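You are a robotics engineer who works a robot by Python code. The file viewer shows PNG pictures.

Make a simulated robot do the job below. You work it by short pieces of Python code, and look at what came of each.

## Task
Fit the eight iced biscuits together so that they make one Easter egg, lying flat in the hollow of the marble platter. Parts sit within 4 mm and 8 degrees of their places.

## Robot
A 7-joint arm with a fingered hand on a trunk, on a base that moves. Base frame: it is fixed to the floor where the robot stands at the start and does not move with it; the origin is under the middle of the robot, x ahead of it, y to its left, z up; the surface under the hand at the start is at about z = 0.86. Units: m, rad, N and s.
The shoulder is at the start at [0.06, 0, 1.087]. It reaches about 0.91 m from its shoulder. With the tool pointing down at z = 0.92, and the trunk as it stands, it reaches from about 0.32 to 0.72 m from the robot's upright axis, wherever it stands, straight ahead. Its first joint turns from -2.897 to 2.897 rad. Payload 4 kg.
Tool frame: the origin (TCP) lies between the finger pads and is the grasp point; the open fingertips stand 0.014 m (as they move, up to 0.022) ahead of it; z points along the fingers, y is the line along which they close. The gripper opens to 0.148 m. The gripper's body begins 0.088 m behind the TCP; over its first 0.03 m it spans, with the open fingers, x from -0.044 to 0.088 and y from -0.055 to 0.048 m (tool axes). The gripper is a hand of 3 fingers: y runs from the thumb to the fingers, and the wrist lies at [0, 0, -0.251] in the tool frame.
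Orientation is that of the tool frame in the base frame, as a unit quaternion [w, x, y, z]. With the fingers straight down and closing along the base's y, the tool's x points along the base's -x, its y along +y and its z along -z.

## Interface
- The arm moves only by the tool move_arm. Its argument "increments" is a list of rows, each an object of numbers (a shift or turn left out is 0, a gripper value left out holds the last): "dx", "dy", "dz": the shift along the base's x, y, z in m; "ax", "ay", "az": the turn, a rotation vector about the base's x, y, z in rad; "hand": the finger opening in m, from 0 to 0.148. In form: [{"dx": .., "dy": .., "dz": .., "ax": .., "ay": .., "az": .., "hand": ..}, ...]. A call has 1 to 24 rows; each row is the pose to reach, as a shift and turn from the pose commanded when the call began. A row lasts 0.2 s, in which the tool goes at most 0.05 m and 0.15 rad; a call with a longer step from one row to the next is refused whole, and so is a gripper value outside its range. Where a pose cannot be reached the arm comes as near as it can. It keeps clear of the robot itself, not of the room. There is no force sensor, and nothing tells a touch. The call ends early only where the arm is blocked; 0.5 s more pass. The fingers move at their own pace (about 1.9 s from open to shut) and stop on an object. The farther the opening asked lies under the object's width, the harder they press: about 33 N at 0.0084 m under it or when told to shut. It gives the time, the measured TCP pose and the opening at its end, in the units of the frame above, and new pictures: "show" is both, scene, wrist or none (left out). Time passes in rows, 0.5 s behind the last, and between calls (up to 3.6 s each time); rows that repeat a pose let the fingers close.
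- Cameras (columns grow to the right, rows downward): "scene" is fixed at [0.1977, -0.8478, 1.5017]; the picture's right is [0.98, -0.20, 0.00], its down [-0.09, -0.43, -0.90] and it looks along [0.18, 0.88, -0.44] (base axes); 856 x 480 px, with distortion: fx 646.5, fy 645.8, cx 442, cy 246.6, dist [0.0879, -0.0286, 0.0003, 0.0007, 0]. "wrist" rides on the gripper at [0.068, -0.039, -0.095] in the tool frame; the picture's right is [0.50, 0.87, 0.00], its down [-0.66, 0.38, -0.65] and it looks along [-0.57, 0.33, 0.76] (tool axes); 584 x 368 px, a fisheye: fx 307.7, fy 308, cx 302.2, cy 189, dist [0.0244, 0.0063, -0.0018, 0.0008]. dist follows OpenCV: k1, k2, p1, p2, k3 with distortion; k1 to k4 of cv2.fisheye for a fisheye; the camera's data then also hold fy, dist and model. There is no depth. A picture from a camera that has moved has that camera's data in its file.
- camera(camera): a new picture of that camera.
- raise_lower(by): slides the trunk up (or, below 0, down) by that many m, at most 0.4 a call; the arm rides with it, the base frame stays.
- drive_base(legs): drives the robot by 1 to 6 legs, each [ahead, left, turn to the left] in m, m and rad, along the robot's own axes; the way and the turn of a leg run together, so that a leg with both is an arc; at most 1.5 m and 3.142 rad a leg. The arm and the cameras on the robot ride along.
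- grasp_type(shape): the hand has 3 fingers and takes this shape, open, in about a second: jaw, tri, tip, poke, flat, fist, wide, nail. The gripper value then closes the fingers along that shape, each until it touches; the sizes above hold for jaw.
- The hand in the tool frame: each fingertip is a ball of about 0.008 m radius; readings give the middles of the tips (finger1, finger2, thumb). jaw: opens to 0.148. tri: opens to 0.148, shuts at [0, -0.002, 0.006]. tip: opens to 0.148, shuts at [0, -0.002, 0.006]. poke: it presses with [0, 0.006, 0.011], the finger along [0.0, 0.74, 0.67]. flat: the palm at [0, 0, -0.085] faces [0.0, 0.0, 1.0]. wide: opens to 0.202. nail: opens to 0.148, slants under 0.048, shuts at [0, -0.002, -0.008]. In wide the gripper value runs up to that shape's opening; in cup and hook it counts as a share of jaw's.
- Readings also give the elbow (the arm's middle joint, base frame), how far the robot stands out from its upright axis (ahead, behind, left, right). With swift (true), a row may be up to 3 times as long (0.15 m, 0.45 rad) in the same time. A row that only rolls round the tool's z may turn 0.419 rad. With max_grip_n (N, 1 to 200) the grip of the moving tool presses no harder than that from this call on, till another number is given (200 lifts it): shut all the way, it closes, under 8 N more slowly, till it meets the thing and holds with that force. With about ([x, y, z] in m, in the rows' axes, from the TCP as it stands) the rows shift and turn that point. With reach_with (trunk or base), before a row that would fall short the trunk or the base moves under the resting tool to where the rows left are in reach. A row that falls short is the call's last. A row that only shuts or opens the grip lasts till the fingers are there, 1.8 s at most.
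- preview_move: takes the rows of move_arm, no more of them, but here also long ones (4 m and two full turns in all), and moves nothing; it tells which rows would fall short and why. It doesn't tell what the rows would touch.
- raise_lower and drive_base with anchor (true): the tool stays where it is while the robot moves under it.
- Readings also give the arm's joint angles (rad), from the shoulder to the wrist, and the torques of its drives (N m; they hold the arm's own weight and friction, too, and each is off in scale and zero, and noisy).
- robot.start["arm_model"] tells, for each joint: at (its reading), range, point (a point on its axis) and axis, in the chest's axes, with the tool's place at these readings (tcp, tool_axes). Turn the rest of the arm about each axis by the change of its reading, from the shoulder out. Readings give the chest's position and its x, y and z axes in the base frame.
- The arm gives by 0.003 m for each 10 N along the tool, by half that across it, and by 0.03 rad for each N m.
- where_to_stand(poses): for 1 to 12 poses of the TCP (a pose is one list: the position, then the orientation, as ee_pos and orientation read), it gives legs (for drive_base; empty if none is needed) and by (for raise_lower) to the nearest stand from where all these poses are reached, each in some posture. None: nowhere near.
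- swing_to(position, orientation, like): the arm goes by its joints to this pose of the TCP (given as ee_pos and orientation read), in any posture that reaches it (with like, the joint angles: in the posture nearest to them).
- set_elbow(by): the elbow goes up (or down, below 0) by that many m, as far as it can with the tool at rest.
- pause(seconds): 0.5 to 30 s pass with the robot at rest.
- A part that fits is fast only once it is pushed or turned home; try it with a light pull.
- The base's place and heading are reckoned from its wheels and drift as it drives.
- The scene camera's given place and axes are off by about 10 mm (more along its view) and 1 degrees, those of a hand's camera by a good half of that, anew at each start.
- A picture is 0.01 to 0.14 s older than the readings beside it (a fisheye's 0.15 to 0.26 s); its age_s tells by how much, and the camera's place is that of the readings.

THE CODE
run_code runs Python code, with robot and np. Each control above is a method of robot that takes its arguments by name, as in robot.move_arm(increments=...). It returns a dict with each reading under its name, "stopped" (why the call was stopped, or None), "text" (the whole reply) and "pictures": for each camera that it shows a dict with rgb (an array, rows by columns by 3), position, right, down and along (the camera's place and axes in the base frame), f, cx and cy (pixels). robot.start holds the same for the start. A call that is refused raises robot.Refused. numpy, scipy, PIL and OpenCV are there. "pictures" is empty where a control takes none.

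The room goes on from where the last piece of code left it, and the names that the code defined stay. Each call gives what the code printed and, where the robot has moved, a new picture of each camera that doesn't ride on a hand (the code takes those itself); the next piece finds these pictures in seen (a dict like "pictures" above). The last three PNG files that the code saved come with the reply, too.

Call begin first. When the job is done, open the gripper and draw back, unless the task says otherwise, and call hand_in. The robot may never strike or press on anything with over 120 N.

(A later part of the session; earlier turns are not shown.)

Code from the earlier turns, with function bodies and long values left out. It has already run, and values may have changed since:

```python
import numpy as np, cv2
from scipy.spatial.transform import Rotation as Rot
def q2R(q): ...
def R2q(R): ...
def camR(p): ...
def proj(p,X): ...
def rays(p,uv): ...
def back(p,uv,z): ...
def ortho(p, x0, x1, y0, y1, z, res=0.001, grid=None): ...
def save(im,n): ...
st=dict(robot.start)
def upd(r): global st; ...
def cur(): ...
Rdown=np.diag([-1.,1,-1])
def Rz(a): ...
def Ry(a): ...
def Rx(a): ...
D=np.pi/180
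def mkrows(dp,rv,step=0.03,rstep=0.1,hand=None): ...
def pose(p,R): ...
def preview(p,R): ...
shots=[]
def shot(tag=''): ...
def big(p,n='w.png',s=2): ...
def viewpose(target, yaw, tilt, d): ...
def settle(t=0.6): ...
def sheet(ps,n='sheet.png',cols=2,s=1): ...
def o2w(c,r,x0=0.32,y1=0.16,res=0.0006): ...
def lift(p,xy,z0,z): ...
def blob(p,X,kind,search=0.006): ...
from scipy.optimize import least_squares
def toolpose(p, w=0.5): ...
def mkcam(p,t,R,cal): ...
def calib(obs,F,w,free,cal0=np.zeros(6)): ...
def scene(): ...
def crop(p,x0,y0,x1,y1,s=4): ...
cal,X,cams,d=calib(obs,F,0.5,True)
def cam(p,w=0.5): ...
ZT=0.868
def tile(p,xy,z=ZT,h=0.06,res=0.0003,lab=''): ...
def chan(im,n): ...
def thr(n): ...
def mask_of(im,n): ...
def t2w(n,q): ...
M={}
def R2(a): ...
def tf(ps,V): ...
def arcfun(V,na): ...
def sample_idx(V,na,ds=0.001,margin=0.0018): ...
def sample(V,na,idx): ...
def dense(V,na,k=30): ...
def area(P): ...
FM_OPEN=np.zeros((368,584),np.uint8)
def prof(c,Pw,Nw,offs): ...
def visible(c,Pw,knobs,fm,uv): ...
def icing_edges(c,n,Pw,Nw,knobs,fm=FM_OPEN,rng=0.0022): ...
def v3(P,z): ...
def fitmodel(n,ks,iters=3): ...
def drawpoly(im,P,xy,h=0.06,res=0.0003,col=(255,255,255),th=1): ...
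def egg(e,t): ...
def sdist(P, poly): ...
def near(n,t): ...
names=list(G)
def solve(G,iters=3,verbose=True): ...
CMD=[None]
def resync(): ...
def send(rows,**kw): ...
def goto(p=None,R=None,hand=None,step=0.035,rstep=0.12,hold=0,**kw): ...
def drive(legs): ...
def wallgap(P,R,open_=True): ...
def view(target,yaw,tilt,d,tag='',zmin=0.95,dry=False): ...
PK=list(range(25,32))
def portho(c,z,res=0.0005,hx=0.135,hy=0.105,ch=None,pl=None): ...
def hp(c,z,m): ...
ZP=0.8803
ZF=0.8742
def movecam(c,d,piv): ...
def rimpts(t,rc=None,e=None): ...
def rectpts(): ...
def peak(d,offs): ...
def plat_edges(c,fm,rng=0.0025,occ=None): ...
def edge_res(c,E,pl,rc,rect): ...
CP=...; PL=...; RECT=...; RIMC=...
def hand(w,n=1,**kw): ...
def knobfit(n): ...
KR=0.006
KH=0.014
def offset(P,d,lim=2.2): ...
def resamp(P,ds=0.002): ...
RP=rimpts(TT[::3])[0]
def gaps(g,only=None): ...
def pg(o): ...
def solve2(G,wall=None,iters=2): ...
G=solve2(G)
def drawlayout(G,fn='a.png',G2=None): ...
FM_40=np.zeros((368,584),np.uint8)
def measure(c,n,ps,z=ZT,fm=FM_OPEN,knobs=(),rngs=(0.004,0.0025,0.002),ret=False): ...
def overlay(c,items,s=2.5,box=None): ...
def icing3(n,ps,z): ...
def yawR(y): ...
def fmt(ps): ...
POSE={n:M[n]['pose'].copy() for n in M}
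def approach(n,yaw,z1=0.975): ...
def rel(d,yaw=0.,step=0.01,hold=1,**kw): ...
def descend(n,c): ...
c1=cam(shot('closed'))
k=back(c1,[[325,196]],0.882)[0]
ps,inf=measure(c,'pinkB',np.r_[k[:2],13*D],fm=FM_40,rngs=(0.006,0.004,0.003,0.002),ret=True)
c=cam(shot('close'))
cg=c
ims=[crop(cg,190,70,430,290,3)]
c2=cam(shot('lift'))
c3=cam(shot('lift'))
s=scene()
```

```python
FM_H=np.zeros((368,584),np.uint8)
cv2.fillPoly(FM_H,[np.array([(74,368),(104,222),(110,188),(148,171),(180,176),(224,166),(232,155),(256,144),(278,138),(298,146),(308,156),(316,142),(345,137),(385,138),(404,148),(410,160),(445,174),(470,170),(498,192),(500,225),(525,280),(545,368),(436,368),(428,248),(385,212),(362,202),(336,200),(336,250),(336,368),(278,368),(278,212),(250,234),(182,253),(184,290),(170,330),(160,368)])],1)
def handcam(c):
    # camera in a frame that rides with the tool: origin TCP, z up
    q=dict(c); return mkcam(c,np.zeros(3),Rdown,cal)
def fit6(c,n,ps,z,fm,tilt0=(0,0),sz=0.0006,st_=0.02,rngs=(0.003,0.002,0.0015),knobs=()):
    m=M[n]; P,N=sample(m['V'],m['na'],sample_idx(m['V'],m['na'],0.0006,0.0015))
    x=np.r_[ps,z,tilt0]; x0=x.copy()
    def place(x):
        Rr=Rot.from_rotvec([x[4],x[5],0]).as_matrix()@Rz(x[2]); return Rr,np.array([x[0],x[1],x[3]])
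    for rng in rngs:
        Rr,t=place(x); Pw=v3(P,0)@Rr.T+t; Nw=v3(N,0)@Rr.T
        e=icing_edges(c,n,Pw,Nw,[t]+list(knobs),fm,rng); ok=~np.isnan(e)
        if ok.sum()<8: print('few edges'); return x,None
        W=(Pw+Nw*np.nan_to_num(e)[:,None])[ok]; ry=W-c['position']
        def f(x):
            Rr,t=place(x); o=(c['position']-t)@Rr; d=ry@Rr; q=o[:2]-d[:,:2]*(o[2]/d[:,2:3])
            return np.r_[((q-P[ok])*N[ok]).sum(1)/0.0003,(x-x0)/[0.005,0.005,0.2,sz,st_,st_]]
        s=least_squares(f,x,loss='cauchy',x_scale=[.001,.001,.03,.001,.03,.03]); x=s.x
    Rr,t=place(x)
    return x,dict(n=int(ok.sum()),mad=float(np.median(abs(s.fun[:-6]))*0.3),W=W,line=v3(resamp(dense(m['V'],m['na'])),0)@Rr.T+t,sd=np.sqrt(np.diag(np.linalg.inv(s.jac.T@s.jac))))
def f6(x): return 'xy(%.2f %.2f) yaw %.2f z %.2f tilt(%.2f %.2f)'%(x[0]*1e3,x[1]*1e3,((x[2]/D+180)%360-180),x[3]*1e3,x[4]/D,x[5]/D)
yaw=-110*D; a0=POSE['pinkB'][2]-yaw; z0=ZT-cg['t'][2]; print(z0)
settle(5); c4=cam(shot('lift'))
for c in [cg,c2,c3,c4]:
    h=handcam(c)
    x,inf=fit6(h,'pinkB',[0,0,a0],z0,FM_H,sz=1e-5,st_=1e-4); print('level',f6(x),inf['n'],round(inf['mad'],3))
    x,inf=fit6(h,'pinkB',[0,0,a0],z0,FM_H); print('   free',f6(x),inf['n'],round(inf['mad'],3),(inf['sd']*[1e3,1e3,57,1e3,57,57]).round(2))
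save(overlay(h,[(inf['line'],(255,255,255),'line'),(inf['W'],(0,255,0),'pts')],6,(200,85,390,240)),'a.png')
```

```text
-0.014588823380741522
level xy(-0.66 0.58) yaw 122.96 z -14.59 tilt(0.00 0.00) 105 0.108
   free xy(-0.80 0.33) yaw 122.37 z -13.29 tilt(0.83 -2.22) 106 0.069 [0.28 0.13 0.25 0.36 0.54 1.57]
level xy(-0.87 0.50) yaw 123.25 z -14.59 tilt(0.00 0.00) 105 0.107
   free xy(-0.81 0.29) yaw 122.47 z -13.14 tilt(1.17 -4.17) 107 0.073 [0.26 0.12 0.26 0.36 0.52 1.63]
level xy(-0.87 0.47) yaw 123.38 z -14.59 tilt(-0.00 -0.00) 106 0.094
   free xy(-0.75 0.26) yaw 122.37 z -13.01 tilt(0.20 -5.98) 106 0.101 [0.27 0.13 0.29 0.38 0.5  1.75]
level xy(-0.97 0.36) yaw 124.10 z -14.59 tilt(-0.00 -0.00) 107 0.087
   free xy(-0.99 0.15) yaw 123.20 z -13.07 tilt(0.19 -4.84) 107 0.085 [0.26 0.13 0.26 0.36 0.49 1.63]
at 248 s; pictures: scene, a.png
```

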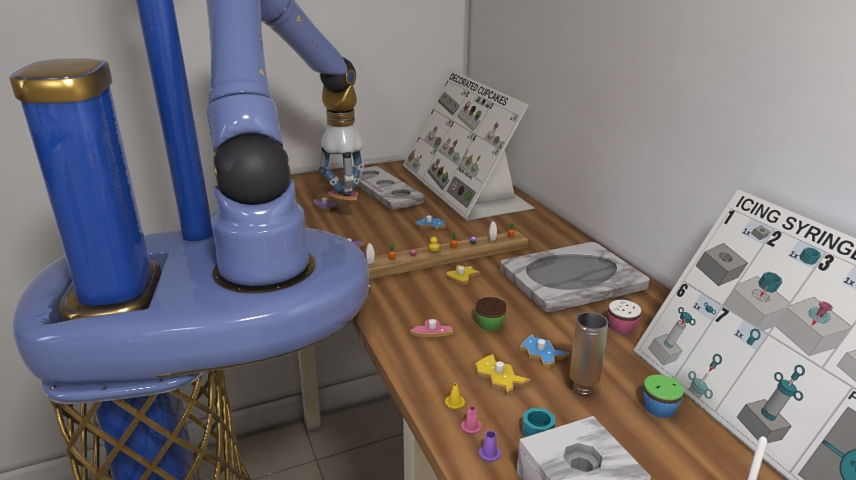

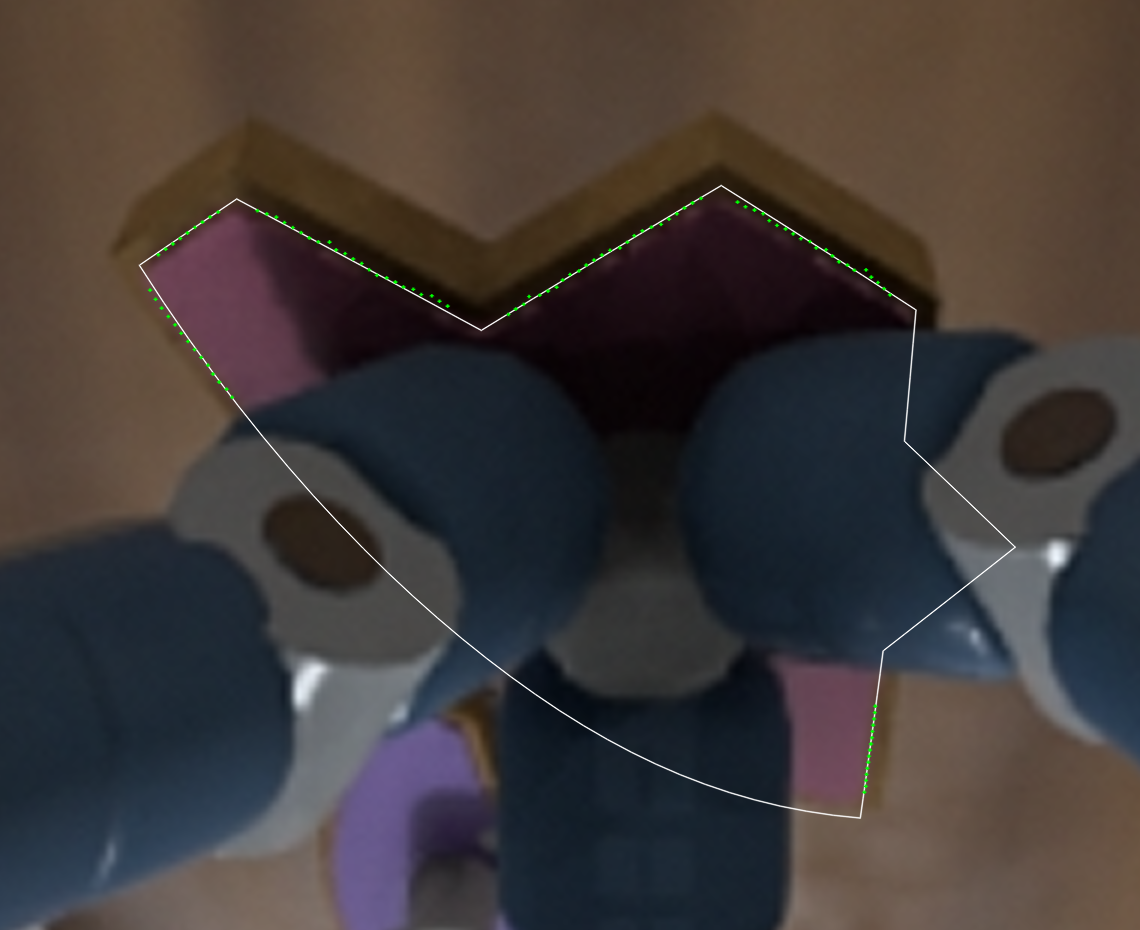

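```python
for p in shots[-10:]: print(p['tag'],toolpose(p,0)[0].round(4),toolpose(p,1)[0].round(4))
def icing_edges(c,n,Pw,Nw,knobs,fm=FM_OPEN,rng=0.0022):
    offs=np.arange(-rng,rng+1e-9,0.0001)
    rgb,uv=prof(c,Pw,Nw,offs); ok=visible(c,Pw,knobs,fm,uv)
    g=chan(rgb,n); out=np.full(len(Pw),np.nan)
    gi={'pink':(0.02,0.07),'pur':(0.08,0.11),'blu':(0.10,0.16),'yel':(0.13,0.05)}[n[:-1]]
    for i in np.where(ok)[0]:
        y=g[i]; d=-np.gradient(y); j=np.argmax(np.convolve(d,np.ones(7),'same'))
        hi=y[max(0,j-14):j+1].max(); lo=y[j:j+15].min()
        if hi<gi[0] or hi-lo<gi[1] or j<3 or j>len(y)-4 or rgb[i,j].sum()<36: continue
        mid=(hi+lo)/2
        cr=np.where((y[:-1]>=mid)&(y[1:]<mid))[0]
        if len(cr)==0: continue
        k=cr[np.argmin(abs(cr-j))]; out[i]=offs[k]+0.0001*(y[k]-mid)/(y[k]-y[k+1])
    return out
def visible(c,Pw,knobs,fm,uv):
    ok=((uv[...,0]>3)&(uv[...,0]<580)&(uv[...,1]>3)&(uv[...,1]<364)).all(1)
    if fm is not None:
        ok&=~(fm[np.clip(uv[...,1].round().astype(int),0,367),np.clip(uv[...,0].round().astype(int),0,583)]>0).any(1)
    d=c['position']-Pw; d=d/d[:,2:3]
    for kb in knobs:
        for h in np.linspace(0,KH+0.0005,6):
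            q=Pw+d*(kb[2]+h-Pw[:,2:3])
            ok&=np.linalg.norm(q[:,:2]-kb[:2],axis=1)>KR+0.0025
    return ok
TI=0.0003
def fit6(c,n,ps,z,fm,tilt0=(0,0),sz=1e-5,st_=1e-4,sg=0.0002,rngs=(0.003,0.002,0.0016),knobs=(),occ=None):
    m=M[n]; P,N=sample(m['V'],m['na'],sample_idx(m['V'],m['na'],0.0006,0.0015))
    x=np.r_[ps,z,tilt0,0]; x0=x.copy()
    def place(x):
        Rr=Rot.from_rotvec([x[4],x[5],0]).as_matrix()@Rz(x[2]); return Rr,np.array([x[0],x[1],x[3]])
    for rng in rngs:
        Rr,t=place(x); Pw=v3(P,0)@Rr.T+t; Nw=v3(N,0)@Rr.T
        e=icing_edges(c,n,Pw,Nw,[t]+list(knobs),fm,rng); ok=~np.isnan(e)
        if occ is not None: ok&=~occ(Pw)
        if ok.sum()<8: print('few edges',n); return x,None
        W=(Pw+Nw*np.nan_to_num(e)[:,None])[ok]; ry=W-c['position']
        gr=TI*(abs((ry*Nw[ok]).sum(1)/ry[:,2])-0.3)
        def f(x):
            Rr,t=place(x); o=(c['position']-t)@Rr; d=ry@Rr; q=o[:2]-d[:,:2]*(o[2]/d[:,2:3])
            r=(((q-P[ok])*N[ok]).sum(1)-gr-x[6])/0.0003
            return np.r_[np.sign(r)*np.sqrt(np.log1p(r*r))*0.6,(x-x0)/[0.005,0.005,0.2,sz,st_,st_,sg]]
        s=least_squares(f,x,x_scale=[.001,.001,.03,.001,.03,.03,.001]); x=s.x
    Rr,t=place(x)
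    return x,dict(n=int(ok.sum()),mad=float(np.median(abs(s.fun[:-7]))*0.5),W=W,P=P[ok],N=N[ok],res=s.fun[:-7]*0.5,line=v3(resamp(dense(m['V'],m['na'])),0)@Rr.T+t,sd=np.sqrt(np.diag(np.linalg.inv(s.jac.T@s.jac))))
def f6(x): return 'xy(%.2f %.2f) yaw %.2f z %.2f tilt(%.2f %.2f) grow %.2f'%(x[0]*1e3,x[1]*1e3,((x[2]/D+180)%360-180),x[3]*1e3,x[4]/D,x[5]/D,x[6]*1e3)
goto([0.30,0.55,1.0],step=0.02)
goto([0.66,0.22,0.99],yawR(-18),step=0.025,rstep=0.09); settle()
c5=cam(shot('carry'))
z0=ZT-np.mean([cam(p)['t'][2] for p in shots[-10:-4]]); print(z0)
for c in [cg,c2,c3,c4,c5]:
    h=handcam(c)
    x,inf=fit6(h,'pinkB',[0,0,a0],z0,FM_H); print('level',f6(x),inf['n'],round(inf['mad'],3))
    x,inf=fit6(h,'pinkB',[0,0,a0],z0,FM_H,sz=0.0005,st_=0.04); print('   free',f6(x),inf['n'],round(inf['mad'],3),(inf['sd']*[1e3,1e3,57,1e3,57,57,1e3]).round(2))
save(overlay(h,[(inf['line'],(255,255,255),'line'),(inf['W'],(0,255,0),'pts')],6,(200,85,390,240)),'a.png'); big(c5,'b.png')
```

```text
pinkB low [0.2721 0.5657 0.8965] [0.2712 0.5645 0.8967]
pinkB down [0.2709 0.5659 0.8837] [0.2724 0.5665 0.8837]
close [0.2718 0.5664 0.8836] [0.2726 0.5666 0.8834]
close [0.2717 0.5665 0.8831] [0.2718 0.5652 0.8826]
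close [0.2717 0.5663 0.8829] [0.2719 0.5652 0.8826]
close [0.2717 0.5663 0.8828] [0.2719 0.5652 0.8824]
close [0.2717 0.5663 0.8828] [0.2719 0.5652 0.8824]
lift [0.2737 0.5657 0.8959] [0.2743 0.5651 0.8959]
lift [0.2728 0.5674 0.9541] [0.2716 0.5664 0.9542]
lift [0.2728 0.5674 0.9541] [0.2716 0.5664 0.9542]
-0.01498953199212627
level xy(-0.14 0.84) yaw 122.78 z -14.99 tilt(0.00 0.00) grow 0.25 103 0.055
   free xy(-0.31 0.72) yaw 122.77 z -14.66 tilt(0.25 0.17) grow 0.22 104 0.054 [0.36 0.18 0.29 0.42 0.7  1.63 0.11]
level xy(-0.30 0.75) yaw 123.10 z -14.99 tilt(0.00 0.00) grow 0.29 103 0.066
   free xy(-0.39 0.67) yaw 123.03 z -14.65 tilt(0.33 -0.39) grow 0.25 103 0.062 [0.36 0.18 0.29 0.42 0.69 1.63 0.11]
level xy(-0.11 0.70) yaw 123.22 z -14.99 tilt(-0.00 -0.00) grow 0.38 99 0.084
   free xy(-0.21 0.66) yaw 123.02 z -14.76 tilt(-0.43 -0.85) grow 0.34 98 0.063 [0.36 0.17 0.3  0.42 0.71 1.66 0.11]
level xy(-0.29 0.59) yaw 123.98 z -14.99 tilt(-0.00 -0.00) grow 0.33 97 0.085
   free xy(-0.39 0.55) yaw 123.66 z -14.59 tilt(-0.26 -1.59) grow 0.27 101 0.063 [0.29 0.17 0.25 0.41 0.48 0.87 0.11]
level xy(-0.28 0.56) yaw 123.94 z -14.99 tilt(0.00 0.00) grow 0.12 103 0.062
   free xy(-0.40 0.42) yaw 124.06 z -14.66 tilt(0.73 0.56) grow 0.11 104 0.051 [0.36 0.19 0.28 0.43 0.72 1.61 0.11]
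at 254 s; pictures: scene, a.png, b.png
```

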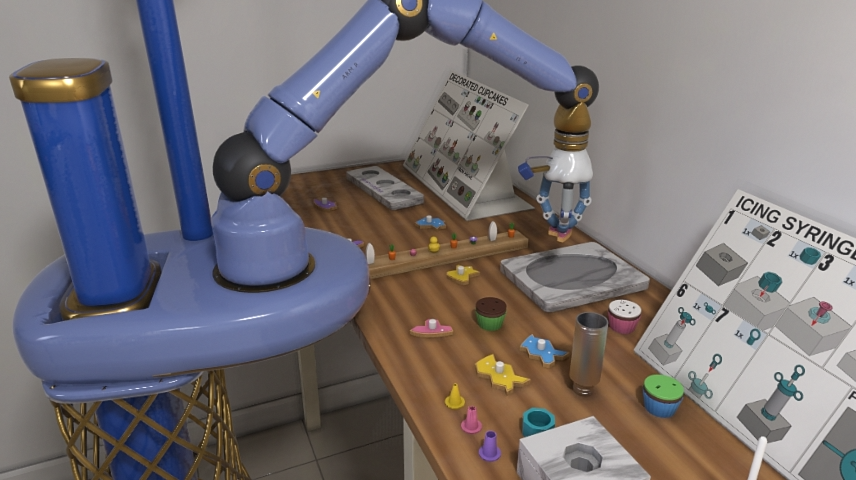

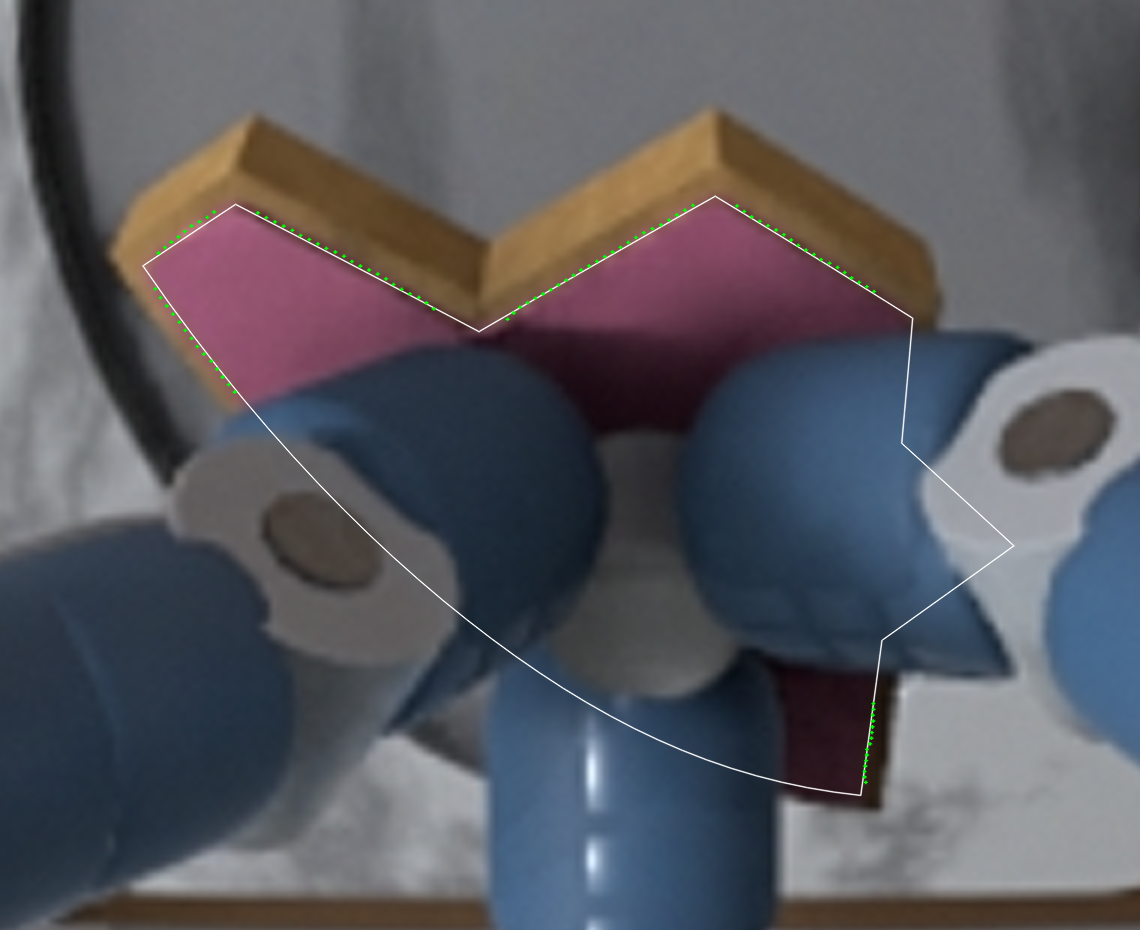

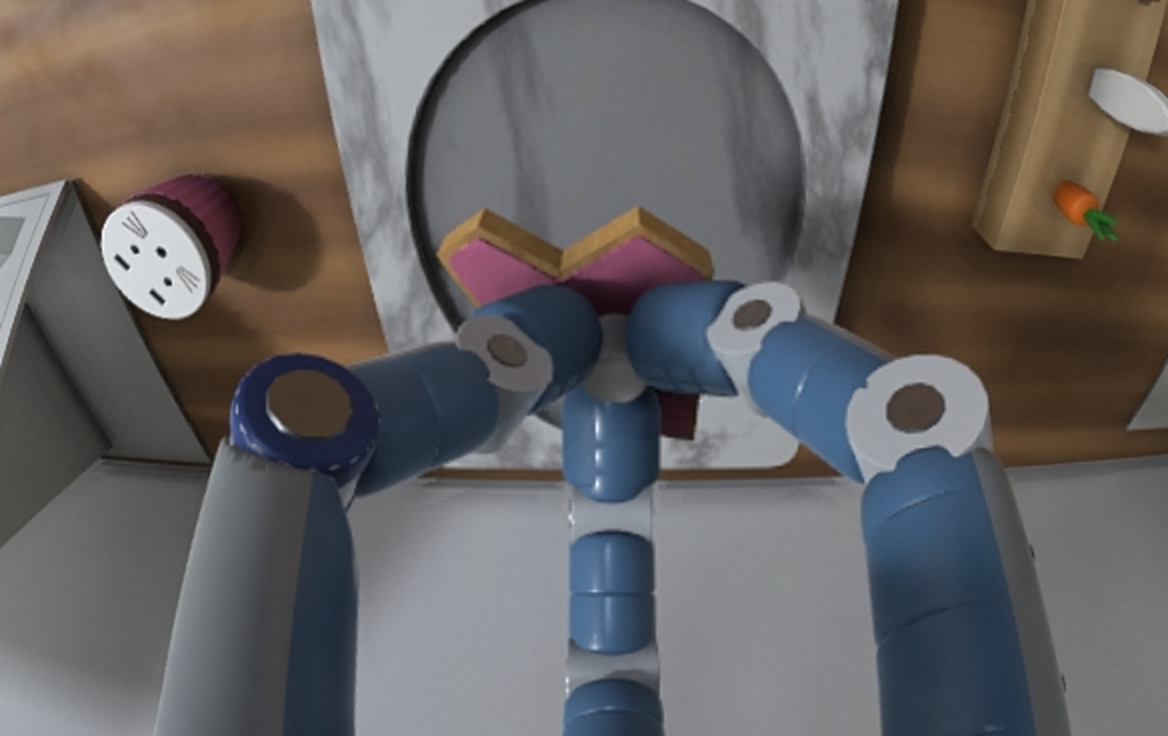

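```python
TH_=0.0078   # icing level above the underside
ZI=ZF+TH_    # icing level of a seated biscuit
def p2w(g): return np.r_[tf(PL,g[None,:2])[0],g[2]+PL[2]]
def w2p(w): return np.r_[(w[:2]-PL[:2])@R2(PL[2]),w[2]-PL[2]]
def piecemask(c,n,ps,z,mask,body=True,knob=True,dil=2):
    m=np.zeros_like(mask)
    if body:
        Pd=tf(ps,resamp(M[n]['dough'],0.005))
        for zz in np.linspace(max(z-TH_,ZP if z<ZI+0.003 else 0),z+0.0005,5): cv2.fillPoly(m,[(proj(c,v3(Pd,zz))*16).clip(-3e4,3e4).astype(np.int32)],1,8,4)
    if knob:
        th=np.linspace(0,2*np.pi,17); K=ps[:2]+KR*np.c_[np.cos(th),np.sin(th)]
        q=np.vstack([proj(c,v3(K,z)),proj(c,v3(K,z+KH))]).clip(-2000,2000)
        cv2.fillConvexPoly(m,cv2.convexHull(q.astype(np.int32)),1)
    return mask|cv2.dilate(m,np.ones((2*dil+1,2*dil+1),np.uint8))
# vein maps
TRES=0.0004
def lum(c): return np.log(c['rgb'].astype(np.float32).mean(2)+2)
_,_,TX,TY=portho(CP[27],ZP,TRES)
dEE=sdist(np.c_[TX.ravel(),TY.ravel()],RP[::3]).reshape(TX.shape)
TM={ZP:(dEE>0.003)&(abs(TX)<RECT[0]-0.003)&(abs(TY)<RECT[1]-0.003)&~((abs(TX)>RECT[0]-0.009)&(abs(TY)>RECT[1]-0.009)),ZF:dEE<-0.009}
def bandpass(c,z,fm):
    xs=TX; W=tf(PL,np.stack([TX,TY],-1).reshape(-1,2)).reshape(TX.shape+(2,))
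    uv=proj(c,np.concatenate([W,np.full(TX.shape+(1,),z)],-1)).astype(np.float32)
    im=cv2.remap(lum(c),uv[...,0],uv[...,1],cv2.INTER_CUBIC); free=(1-fm).astype(np.uint8); free[:3]=0; free[-3:]=0; free[:,:3]=0; free[:,-3:]=0
    w=((cv2.remap(free,uv[...,0],uv[...,1],cv2.INTER_NEAREST)>0)&TM[z]).astype(np.float32)
    g=lambda s: cv2.GaussianBlur(im*w,(0,0),s)/(cv2.GaussianBlur(w,(0,0),s)+1e-6)
    return (g(1.8)-g(7))*w,w>0
TEX={}
for z in (ZP,ZF):
    B=[bandpass(CP[k],z,FM_OPEN) for k in PK]
    import warnings
    with warnings.catch_warnings():
        warnings.simplefilter('ignore'); TEX[z]=np.nan_to_num(np.nanmedian(np.array([np.where(w,b,np.nan) for b,w in B]),0)).astype(np.float32)
def tex_obs(c,fm,zs=(ZP,ZF),h=12,S=6):
    out=[]
    for z in zs:
        b,w=bandpass(c,z,fm); T=TEX[z]; we=cv2.erode(w.astype(np.uint8),np.ones((2*h+5,2*h+5),np.uint8))>0
        gy,gx=np.gradient(T)
        for i in range(h+S,T.shape[0]-h-S,10):
            for j in range(h+S,T.shape[1]-h-S,10):
                if not we[i,j]: continue
                sl=(slice(i-h,i+h+1),slice(j-h,j+h+1)); t=T[sl]
                if t.std()<0.008: continue
                A=np.c_[gx[sl].ravel(),gy[sl].ravel()]; d=np.zeros(2); good=False
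                J=np.c_[A,t.ravel(),np.ones(t.size)]; Jp=np.linalg.pinv(J)
                for it in range(8):
                    q=cv2.getRectSubPix(b,(2*h+1,2*h+1),(j+d[0],i+d[1])).ravel(); s_=Jp@q
                    if s_[2]<0.3: break
                    d-=s_[:2]/s_[2]
                    if abs(d).max()>S: break
                    if abs(s_[:2]).max()<0.03: good=True; break
                if not good: continue
                cc=np.corrcoef(q,t.ravel())[0,1]
                if cc<0.9: continue
                H=A.T@A; ev,U=np.linalg.eigh(H); sg_=np.sqrt((q-J@s_).var()*150/ev)*TRES+0.00015
                X0=np.array([TX[i,j],TY[i,j]]); Xo=X0+np.array([d[0],-d[1]])*TRES
                out.append((X0,z,proj(c,v3(tf(PL,Xo[None]),z))[0],(U*[[1],[-1]])/sg_))
    return out
def tex_res(c,O):
    if not O: return np.zeros(0)
    z=np.array([o[1] for o in O]); d=rays(c,np.array([o[2] for o in O])); W=c['position']+d*((z-c['position'][2])/d[:,2])[:,None]
    e=(W[:,:2]-PL[:2])@R2(PL[2])-np.array([o[0] for o in O])
    return np.einsum('ni,nij->nj',e,np.array([o[3] for o in O])).ravel()
PLACED={}
def register(c0,fm,held=None,use=('e','t'),verbose=True):
    c=c0; d=np.zeros(6)
    for it in range(2):
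        mk=fm.copy()
        if held is not None: mk=piecemask(handcam(c0),held[0],held[1][:3],held[1][3],mk,knob=False,dil=4) if False else heldmask(c0,held,mk)
        for n,g in PLACED.items(): mk=piecemask(c,n,p2w(g),ZI,mk,dil=1)
        E=plat_edges2(c,mk) if 'e' in use else []; O=tex_obs(c,mk) if 't' in use else []
        f=lambda d: np.r_[edge_res(movecam(c0,d,c0['t']),E,PL,RIMC,RECT)/0.0004,tex_res(movecam(c0,d,c0['t']),O)/1.3,d/SIG2]
        s=least_squares(f,d,loss='soft_l1',f_scale=1.0,x_scale=0.001); d=s.x; c=movecam(c0,d,c0['t'])
    sd=np.sqrt(np.diag(np.linalg.inv(s.jac.T@s.jac)))
    if verbose: print('  reg',use,len(E),len(O),'d',(d*1000).round(2),'sd',(sd[:3]*1000).round(2),'edge mad %.2f'%(np.median(abs(s.fun[:len(E)]))*0.4 if E else 0))
    c['E']=E; c['O']=O; c['mk']=mk
    return c
SIG2=np.array([.0007]*3+[.0012]*3)
def plat_edges2(c,mk): return plat_edges(c,mk,0.002)
def heldmask(c0,held,mk):
    n,x=held; h=handcam(c0); m=np.zeros_like(mk); Pd=tf(x[:3],resamp(M[n]['dough'],0.005))
    for zz in np.linspace(x[3]-TH_,x[3]+0.0005,6): cv2.fillPoly(m,[(proj(h,v3(Pd,zz))*16).astype(np.int32)],1,8,4)
    return mk|cv2.dilate(m,np.ones((5,5),np.uint8))
def held_world(c,x):
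    Rr=c['R']@Rdown.T; t=c['t']+Rr@np.array([x[0],x[1],x[3]]); ax=Rr@np.array([np.cos(x[2]),np.sin(x[2]),0])
    return np.array([t[0],t[1],np.arctan2(ax[1],ax[0])]),t[2]
def wrap(a): return (a+np.pi)%(2*np.pi)-np.pi
HX=[None]
def look(n,goal,show=True,verbose=True):
    settle(0.5); c0=cam(shot(n+' look'))
    x,inf=fit6(handcam(c0),n,HX[0][:3],HX[0][3],FM_H); HX[0]=x
    c=register(c0,FM_H,(n,x),verbose=verbose); w,z=held_world(c,x); g=w2p(w)
    err=np.r_[p2w(goal)[:2]-w[:2],wrap(goal[2]-g[2])]
    print('  hand',f6(x),inf['n'],'| err mm (%.2f %.2f) %.2f deg | underside above floor %.2f'%(err[0]*1e3,err[1]*1e3,err[2]/D,(z-ZI)*1e3),'tilt',(c['R'][:2,2]/D).round(2))
    if show:
        it=[(v3(tf(PL,RP),ZP),(0,255,255),'line'),(v3(tf(w,resamp(dense(M[n]['V'],M[n]['na']))),z),(255,255,255),'line')]
        it+=[(icing3(m,p2w(gg),ZI),(255,255,255),'line') for m,gg in PLACED.items()]
        if c['E']: it.append((back(c,np.array([e[2] for e in c['E']]),ZP),(255,0,0),'pts'))
        if c['O']: it.append((back(c,np.array([o[2] for o in c['O']]),ZP),(0,255,0),'pts'))
        save(overlay(c,it,2.5),'a.png')
    return c,g,z,err
HX[0]=fit6(handcam(c5),'pinkB',[0,0,a0],-0.0149,FM_H)[0]
def hover_to(n,goal,h):
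    x=HX[0]; w=p2w(goal); yaw=wrap(w[2]-x[2]); cy=Rot.from_matrix(CMD[0][1]@Rdown.T).as_rotvec()[2]
    P=np.r_[w[:2]-R2(yaw)@x[:2],ZI+h-x[3]]
    print('hover',P.round(4),round(yaw/D,1),'wall',round(wallgap(P,Rz(yaw)@Rdown,False),3),preview(P,Rz(yaw)@Rdown)[:22])
    goto([P[0],P[1],max(P[2]+0.03,min(CMD[0][0][2],0.96))],Rz(yaw)@Rdown,step=0.02,rstep=0.09); goto(P,step=0.01)
hover_to('pinkB',G['pinkB'],0.014)
c,g,z,err=look('pinkB',G['pinkB'])
c0=cam(shots[-1])
for u in ['e','t']: register(c0,FM_H,('pinkB',HX[0]),use=(u,))
```

```text
hover [0.7592 0.219  0.9109] -18.3 wall 0.022 every row is in reach

  reg ('e', 't') 93 131 d [-0.51 -0.4  -0.71  0.08  0.13 -0.09] sd [0.07 0.05 0.06] edge mad 0.12
  hand xy(-0.35 0.55) yaw 124.72 z -14.90 tilt(0.00 0.00) grow 0.12 103 | err mm (0.40 -0.80) -0.68 deg | underside above floor 12.71 tilt [-0.11  0.28]
  reg ('e',) 93 0 d [-0.67 -0.38 -0.54 -0.91 -0.04 -0.11] sd [0.18 0.16 0.09] edge mad 0.08
  reg ('t',) 0 132 d [-0.44 -0.42 -0.88 -0.04  0.02 -0.24] sd [0.07 0.05 0.08] edge mad 0.00
at 258 s; pictures: scene, a.png
```

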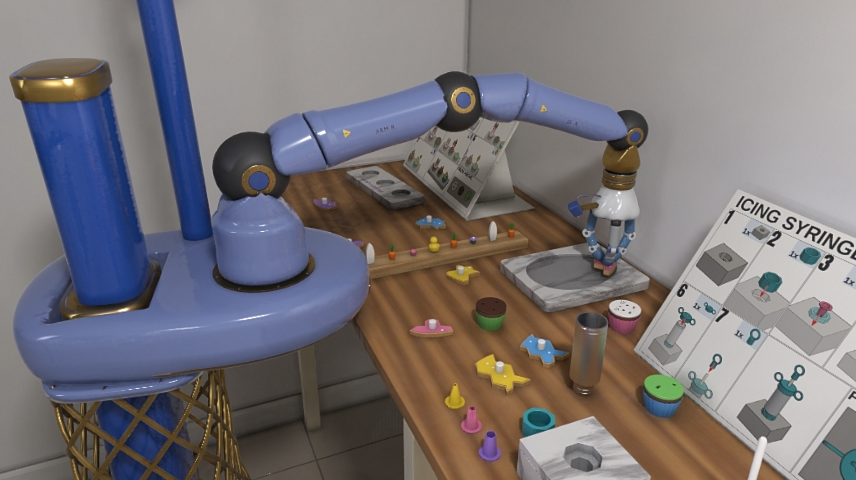

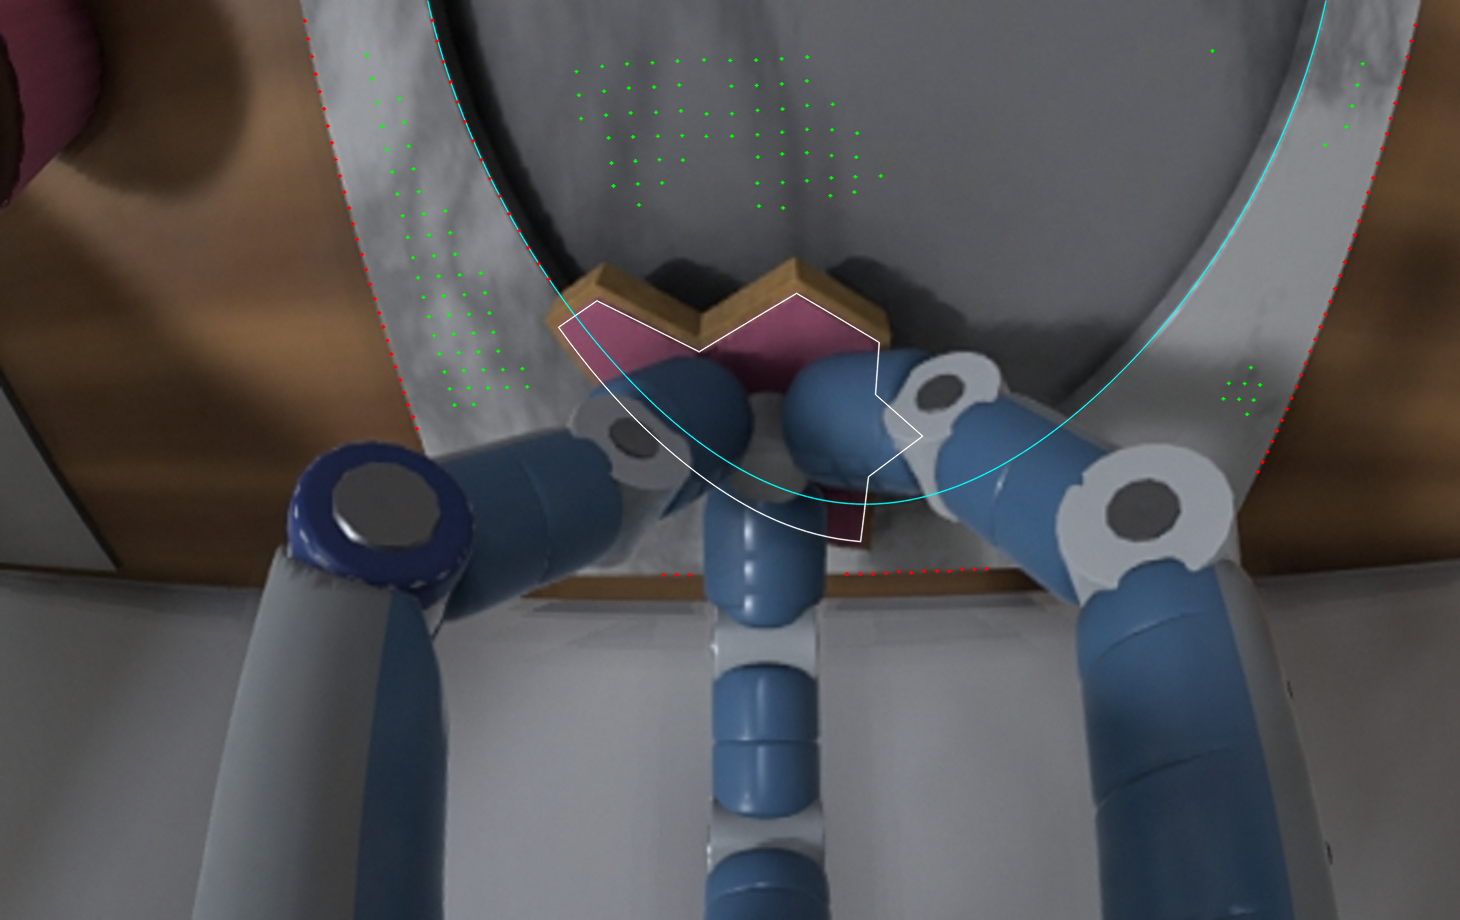

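```python
GO={}
for n in names:
    idx=sample_idx(M[n]['V'],M[n]['na']); P,N=sample(M[n]['V'],M[n]['na'],idx); v=N[idx[:,0]<0].mean(0)@R2(G[n][2]).T
    GO[n]=G[n]+np.r_[v/np.linalg.norm(v)*0.0004,0]
pg(gaps(GO))
def step_to(n,goal,h,state,gain=1.0):
    c,g,z,err=state
    rel([err[0]*gain,err[1]*gain,h-(z-ZI)],yaw=err[2],step=0.003,hold=1)
    print('cmd',(np.r_[err[:2]*gain,h-(z-ZI)]*1e3).round(2),round(err[2]/D,2))
    return look(n,goal,verbose=False)
n='pinkB'; gi=G[n]+[-0.0004,0.0004,0]
S=look(n,gi,verbose=False)
S=step_to(n,gi,0.009,S)
S=step_to(n,gi,0.0075,S)
S=step_to(n,gi,0.0075,S)
```

```text
{'pinkA-wall': 0.88, 'pinkA-bluB': 0.97, 'pinkA-bluA': 1.61, 'pinkA-pinkB': 1.4, 'bluB-wall': 0.92, 'bluB-yelA': 0.83, 'bluB-bluA': 1.15, 'yelB-wall': 0.77, 'yelB-purA': 1.25, 'yelB-yelA': 1.59, 'yelB-bluA': 1.1, 'purB-wall': 0.73, 'purB-purA': 1.47, 'purB-yelA': 1.16, 'purA-wall': 1.02, 'purA-yelA': 1.12, 'yelA-wall': 0.92, 'yelA-bluA': 0.69, 'bluA-wall': 0.71, 'bluA-pinkB': 1.07, 'pinkB-wall': 1.04}
  hand xy(-0.35 0.54) yaw 124.73 z -14.90 tilt(0.00 0.00) grow 0.12 103 | err mm (-0.07 -0.46) -0.68 deg | underside above floor 12.78 tilt [-0.1   0.28]
cmd [-0.07 -0.46 -3.78] -0.68
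  hand xy(-0.34 0.58) yaw 124.73 z -14.90 tilt(0.00 0.00) grow 0.14 103 | err mm (-0.22 -0.23) -0.18 deg | underside above floor 8.69 tilt [-0.08  0.27]
cmd [-0.22 -0.23 -1.19] -0.18
  hand xy(-0.35 0.58) yaw 124.74 z -14.90 tilt(0.00 0.00) grow 0.12 102 | err mm (0.21 0.35) -0.21 deg | underside above floor 8.04 tilt [-0.08  0.27]
cmd [ 0.21  0.35 -0.54] -0.21
  hand xy(-0.31 0.57) yaw 124.68 z -14.90 tilt(0.00 0.00) grow 0.15 103 | err mm (-0.18 -0.72) 0.38 deg | underside above floor 7.53 tilt [-0.11  0.26]
at 262 s; pictures: scene, a.png
```

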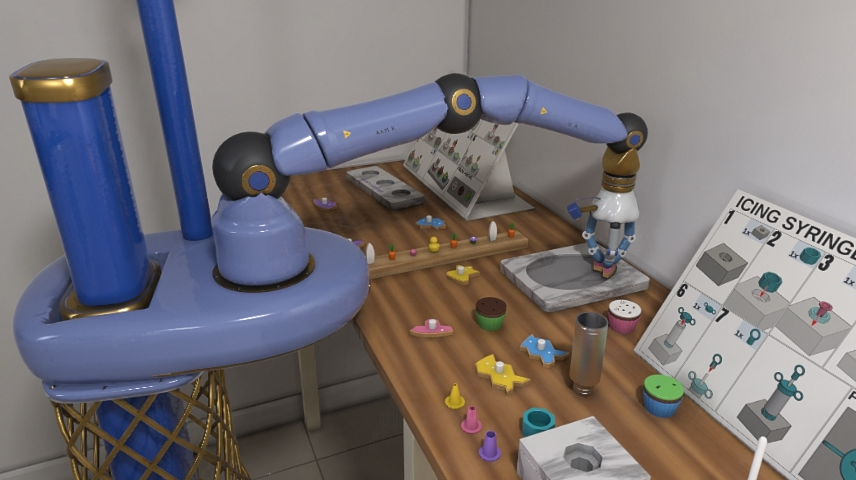

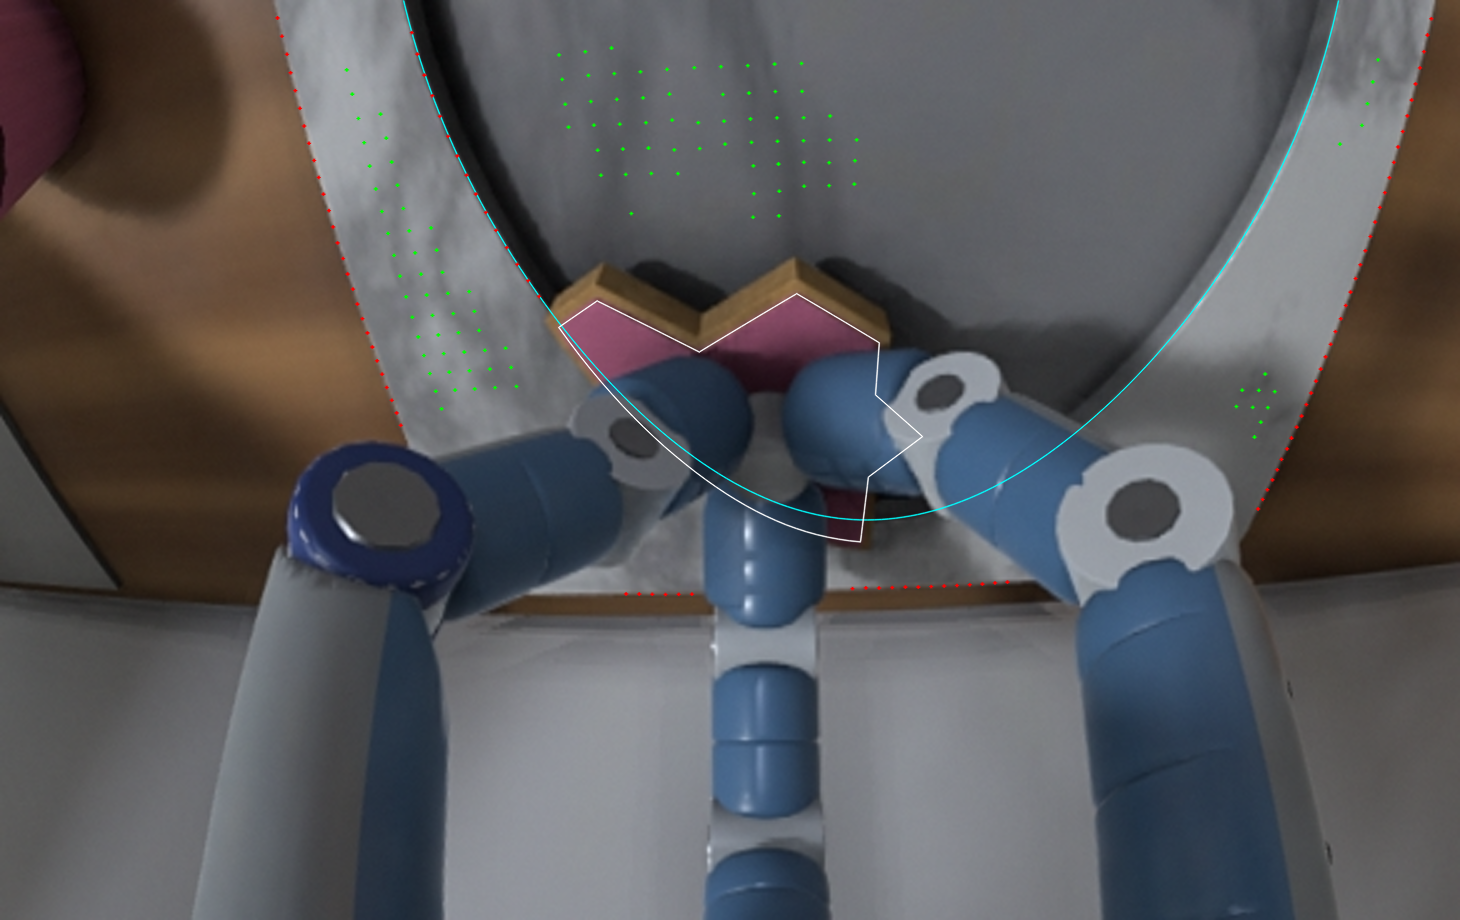

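```python
def step_to(n,goal,h,state,gain=0.6):
    c,g,z,err=state
    rel([err[0]*gain,err[1]*gain,h-(z-ZI)],yaw=err[2]*gain,step=0.003,hold=1)
    print('cmd',(np.r_[err[:2]*gain,h-(z-ZI)]*1e3).round(2),round(err[2]*gain/D,2))
    return look(n,goal,verbose=False)
S=step_to(n,gi,0.005,S)
S=step_to(n,gi,0.003,S)
S=look(n,GO[n],verbose=False)
S=step_to(n,GO[n],0.0015,S)
S=step_to(n,GO[n],0.0006,S)
pg(gaps({n:S[1]}))
```

```text
cmd [-0.11 -0.43 -2.53] 0.23
  hand xy(-0.35 0.61) yaw 124.81 z -14.90 tilt(0.00 0.00) grow 0.12 101 | err mm (-0.06 0.12) 0.23 deg | underside above floor 5.15 tilt [-0.14  0.23]
cmd [-0.04  0.07 -2.15] 0.14
  hand xy(-0.31 0.65) yaw 124.77 z -14.90 tilt(0.00 0.00) grow 0.16 103 | err mm (-0.25 -0.13) -0.25 deg | underside above floor 1.99 tilt [-0.12  0.24]
  hand xy(-0.34 0.63) yaw 124.81 z -14.90 tilt(0.00 0.00) grow 0.14 102 | err mm (0.58 -0.61) -0.28 deg | underside above floor 2.02 tilt [-0.13  0.24]
cmd [ 0.35 -0.37 -0.52] -0.17
  hand xy(-0.34 0.62) yaw 124.77 z -14.90 tilt(0.00 0.00) grow 0.13 102 | err mm (0.45 -0.72) -0.24 deg | underside above floor 2.68 tilt [-0.14  0.22]
cmd [ 0.27 -0.43 -2.08] -0.14
  hand xy(-0.13 0.63) yaw 125.05 z -14.90 tilt(0.00 -0.00) grow 0.21 102 | err mm (0.07 -0.77) 0.01 deg | underside above floor 0.51 tilt [-0.13  0.21]
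{'pinkB-wall': 1.04}
at 267 s; pictures: scene, a.png
```

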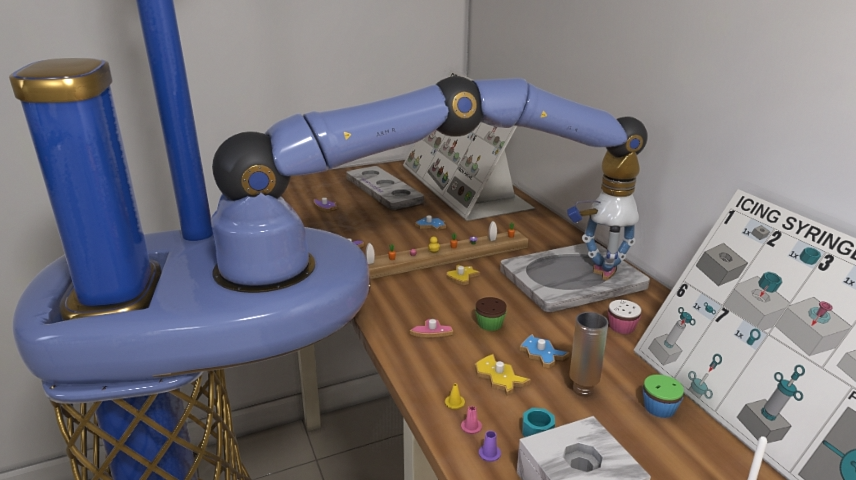

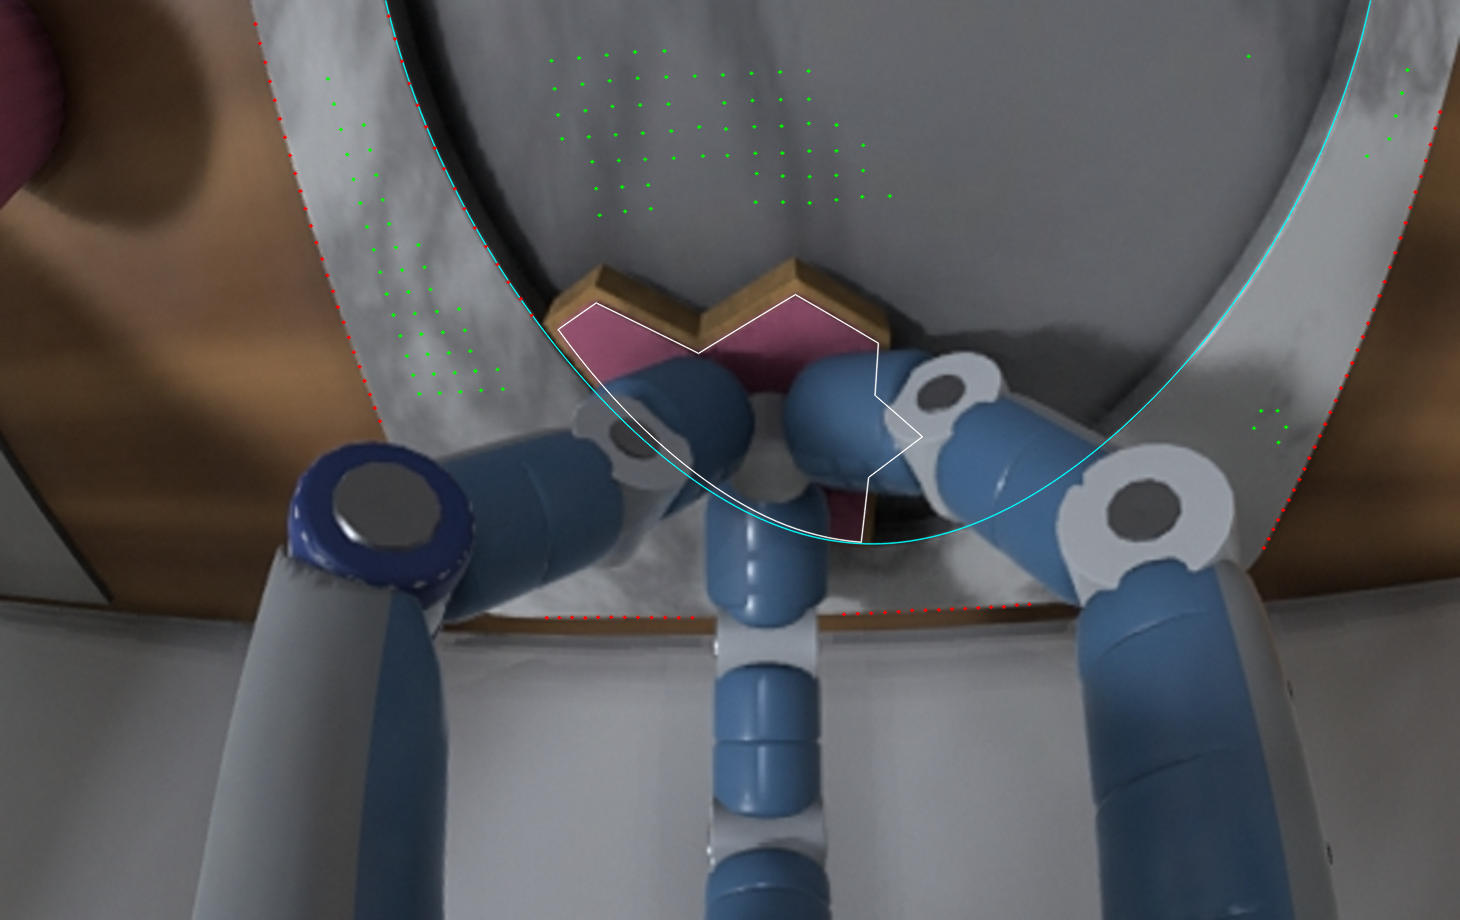

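```python
S=step_to(n,GO[n],0.0004,S,gain=0.8)
pg(gaps({n:S[1]})); print(st['fingertips'],st['grip_width'])
```

```text
cmd [ 0.05 -0.62 -0.11] 0.01
  hand xy(-0.19 0.62) yaw 124.88 z -14.90 tilt(0.00 -0.00) grow 0.16 103 | err mm (0.41 0.61) 0.15 deg | underside above floor 0.53 tilt [-0.14  0.21]
{'pinkB-wall': 0.98}
[[0.0104, 0.0066, 0.0037], [-0.009, 0.0051, 0.0037], [-0.0003, -0.0112, 0.0042]] 0.016
at 268 s; pictures: scene, a.png
```

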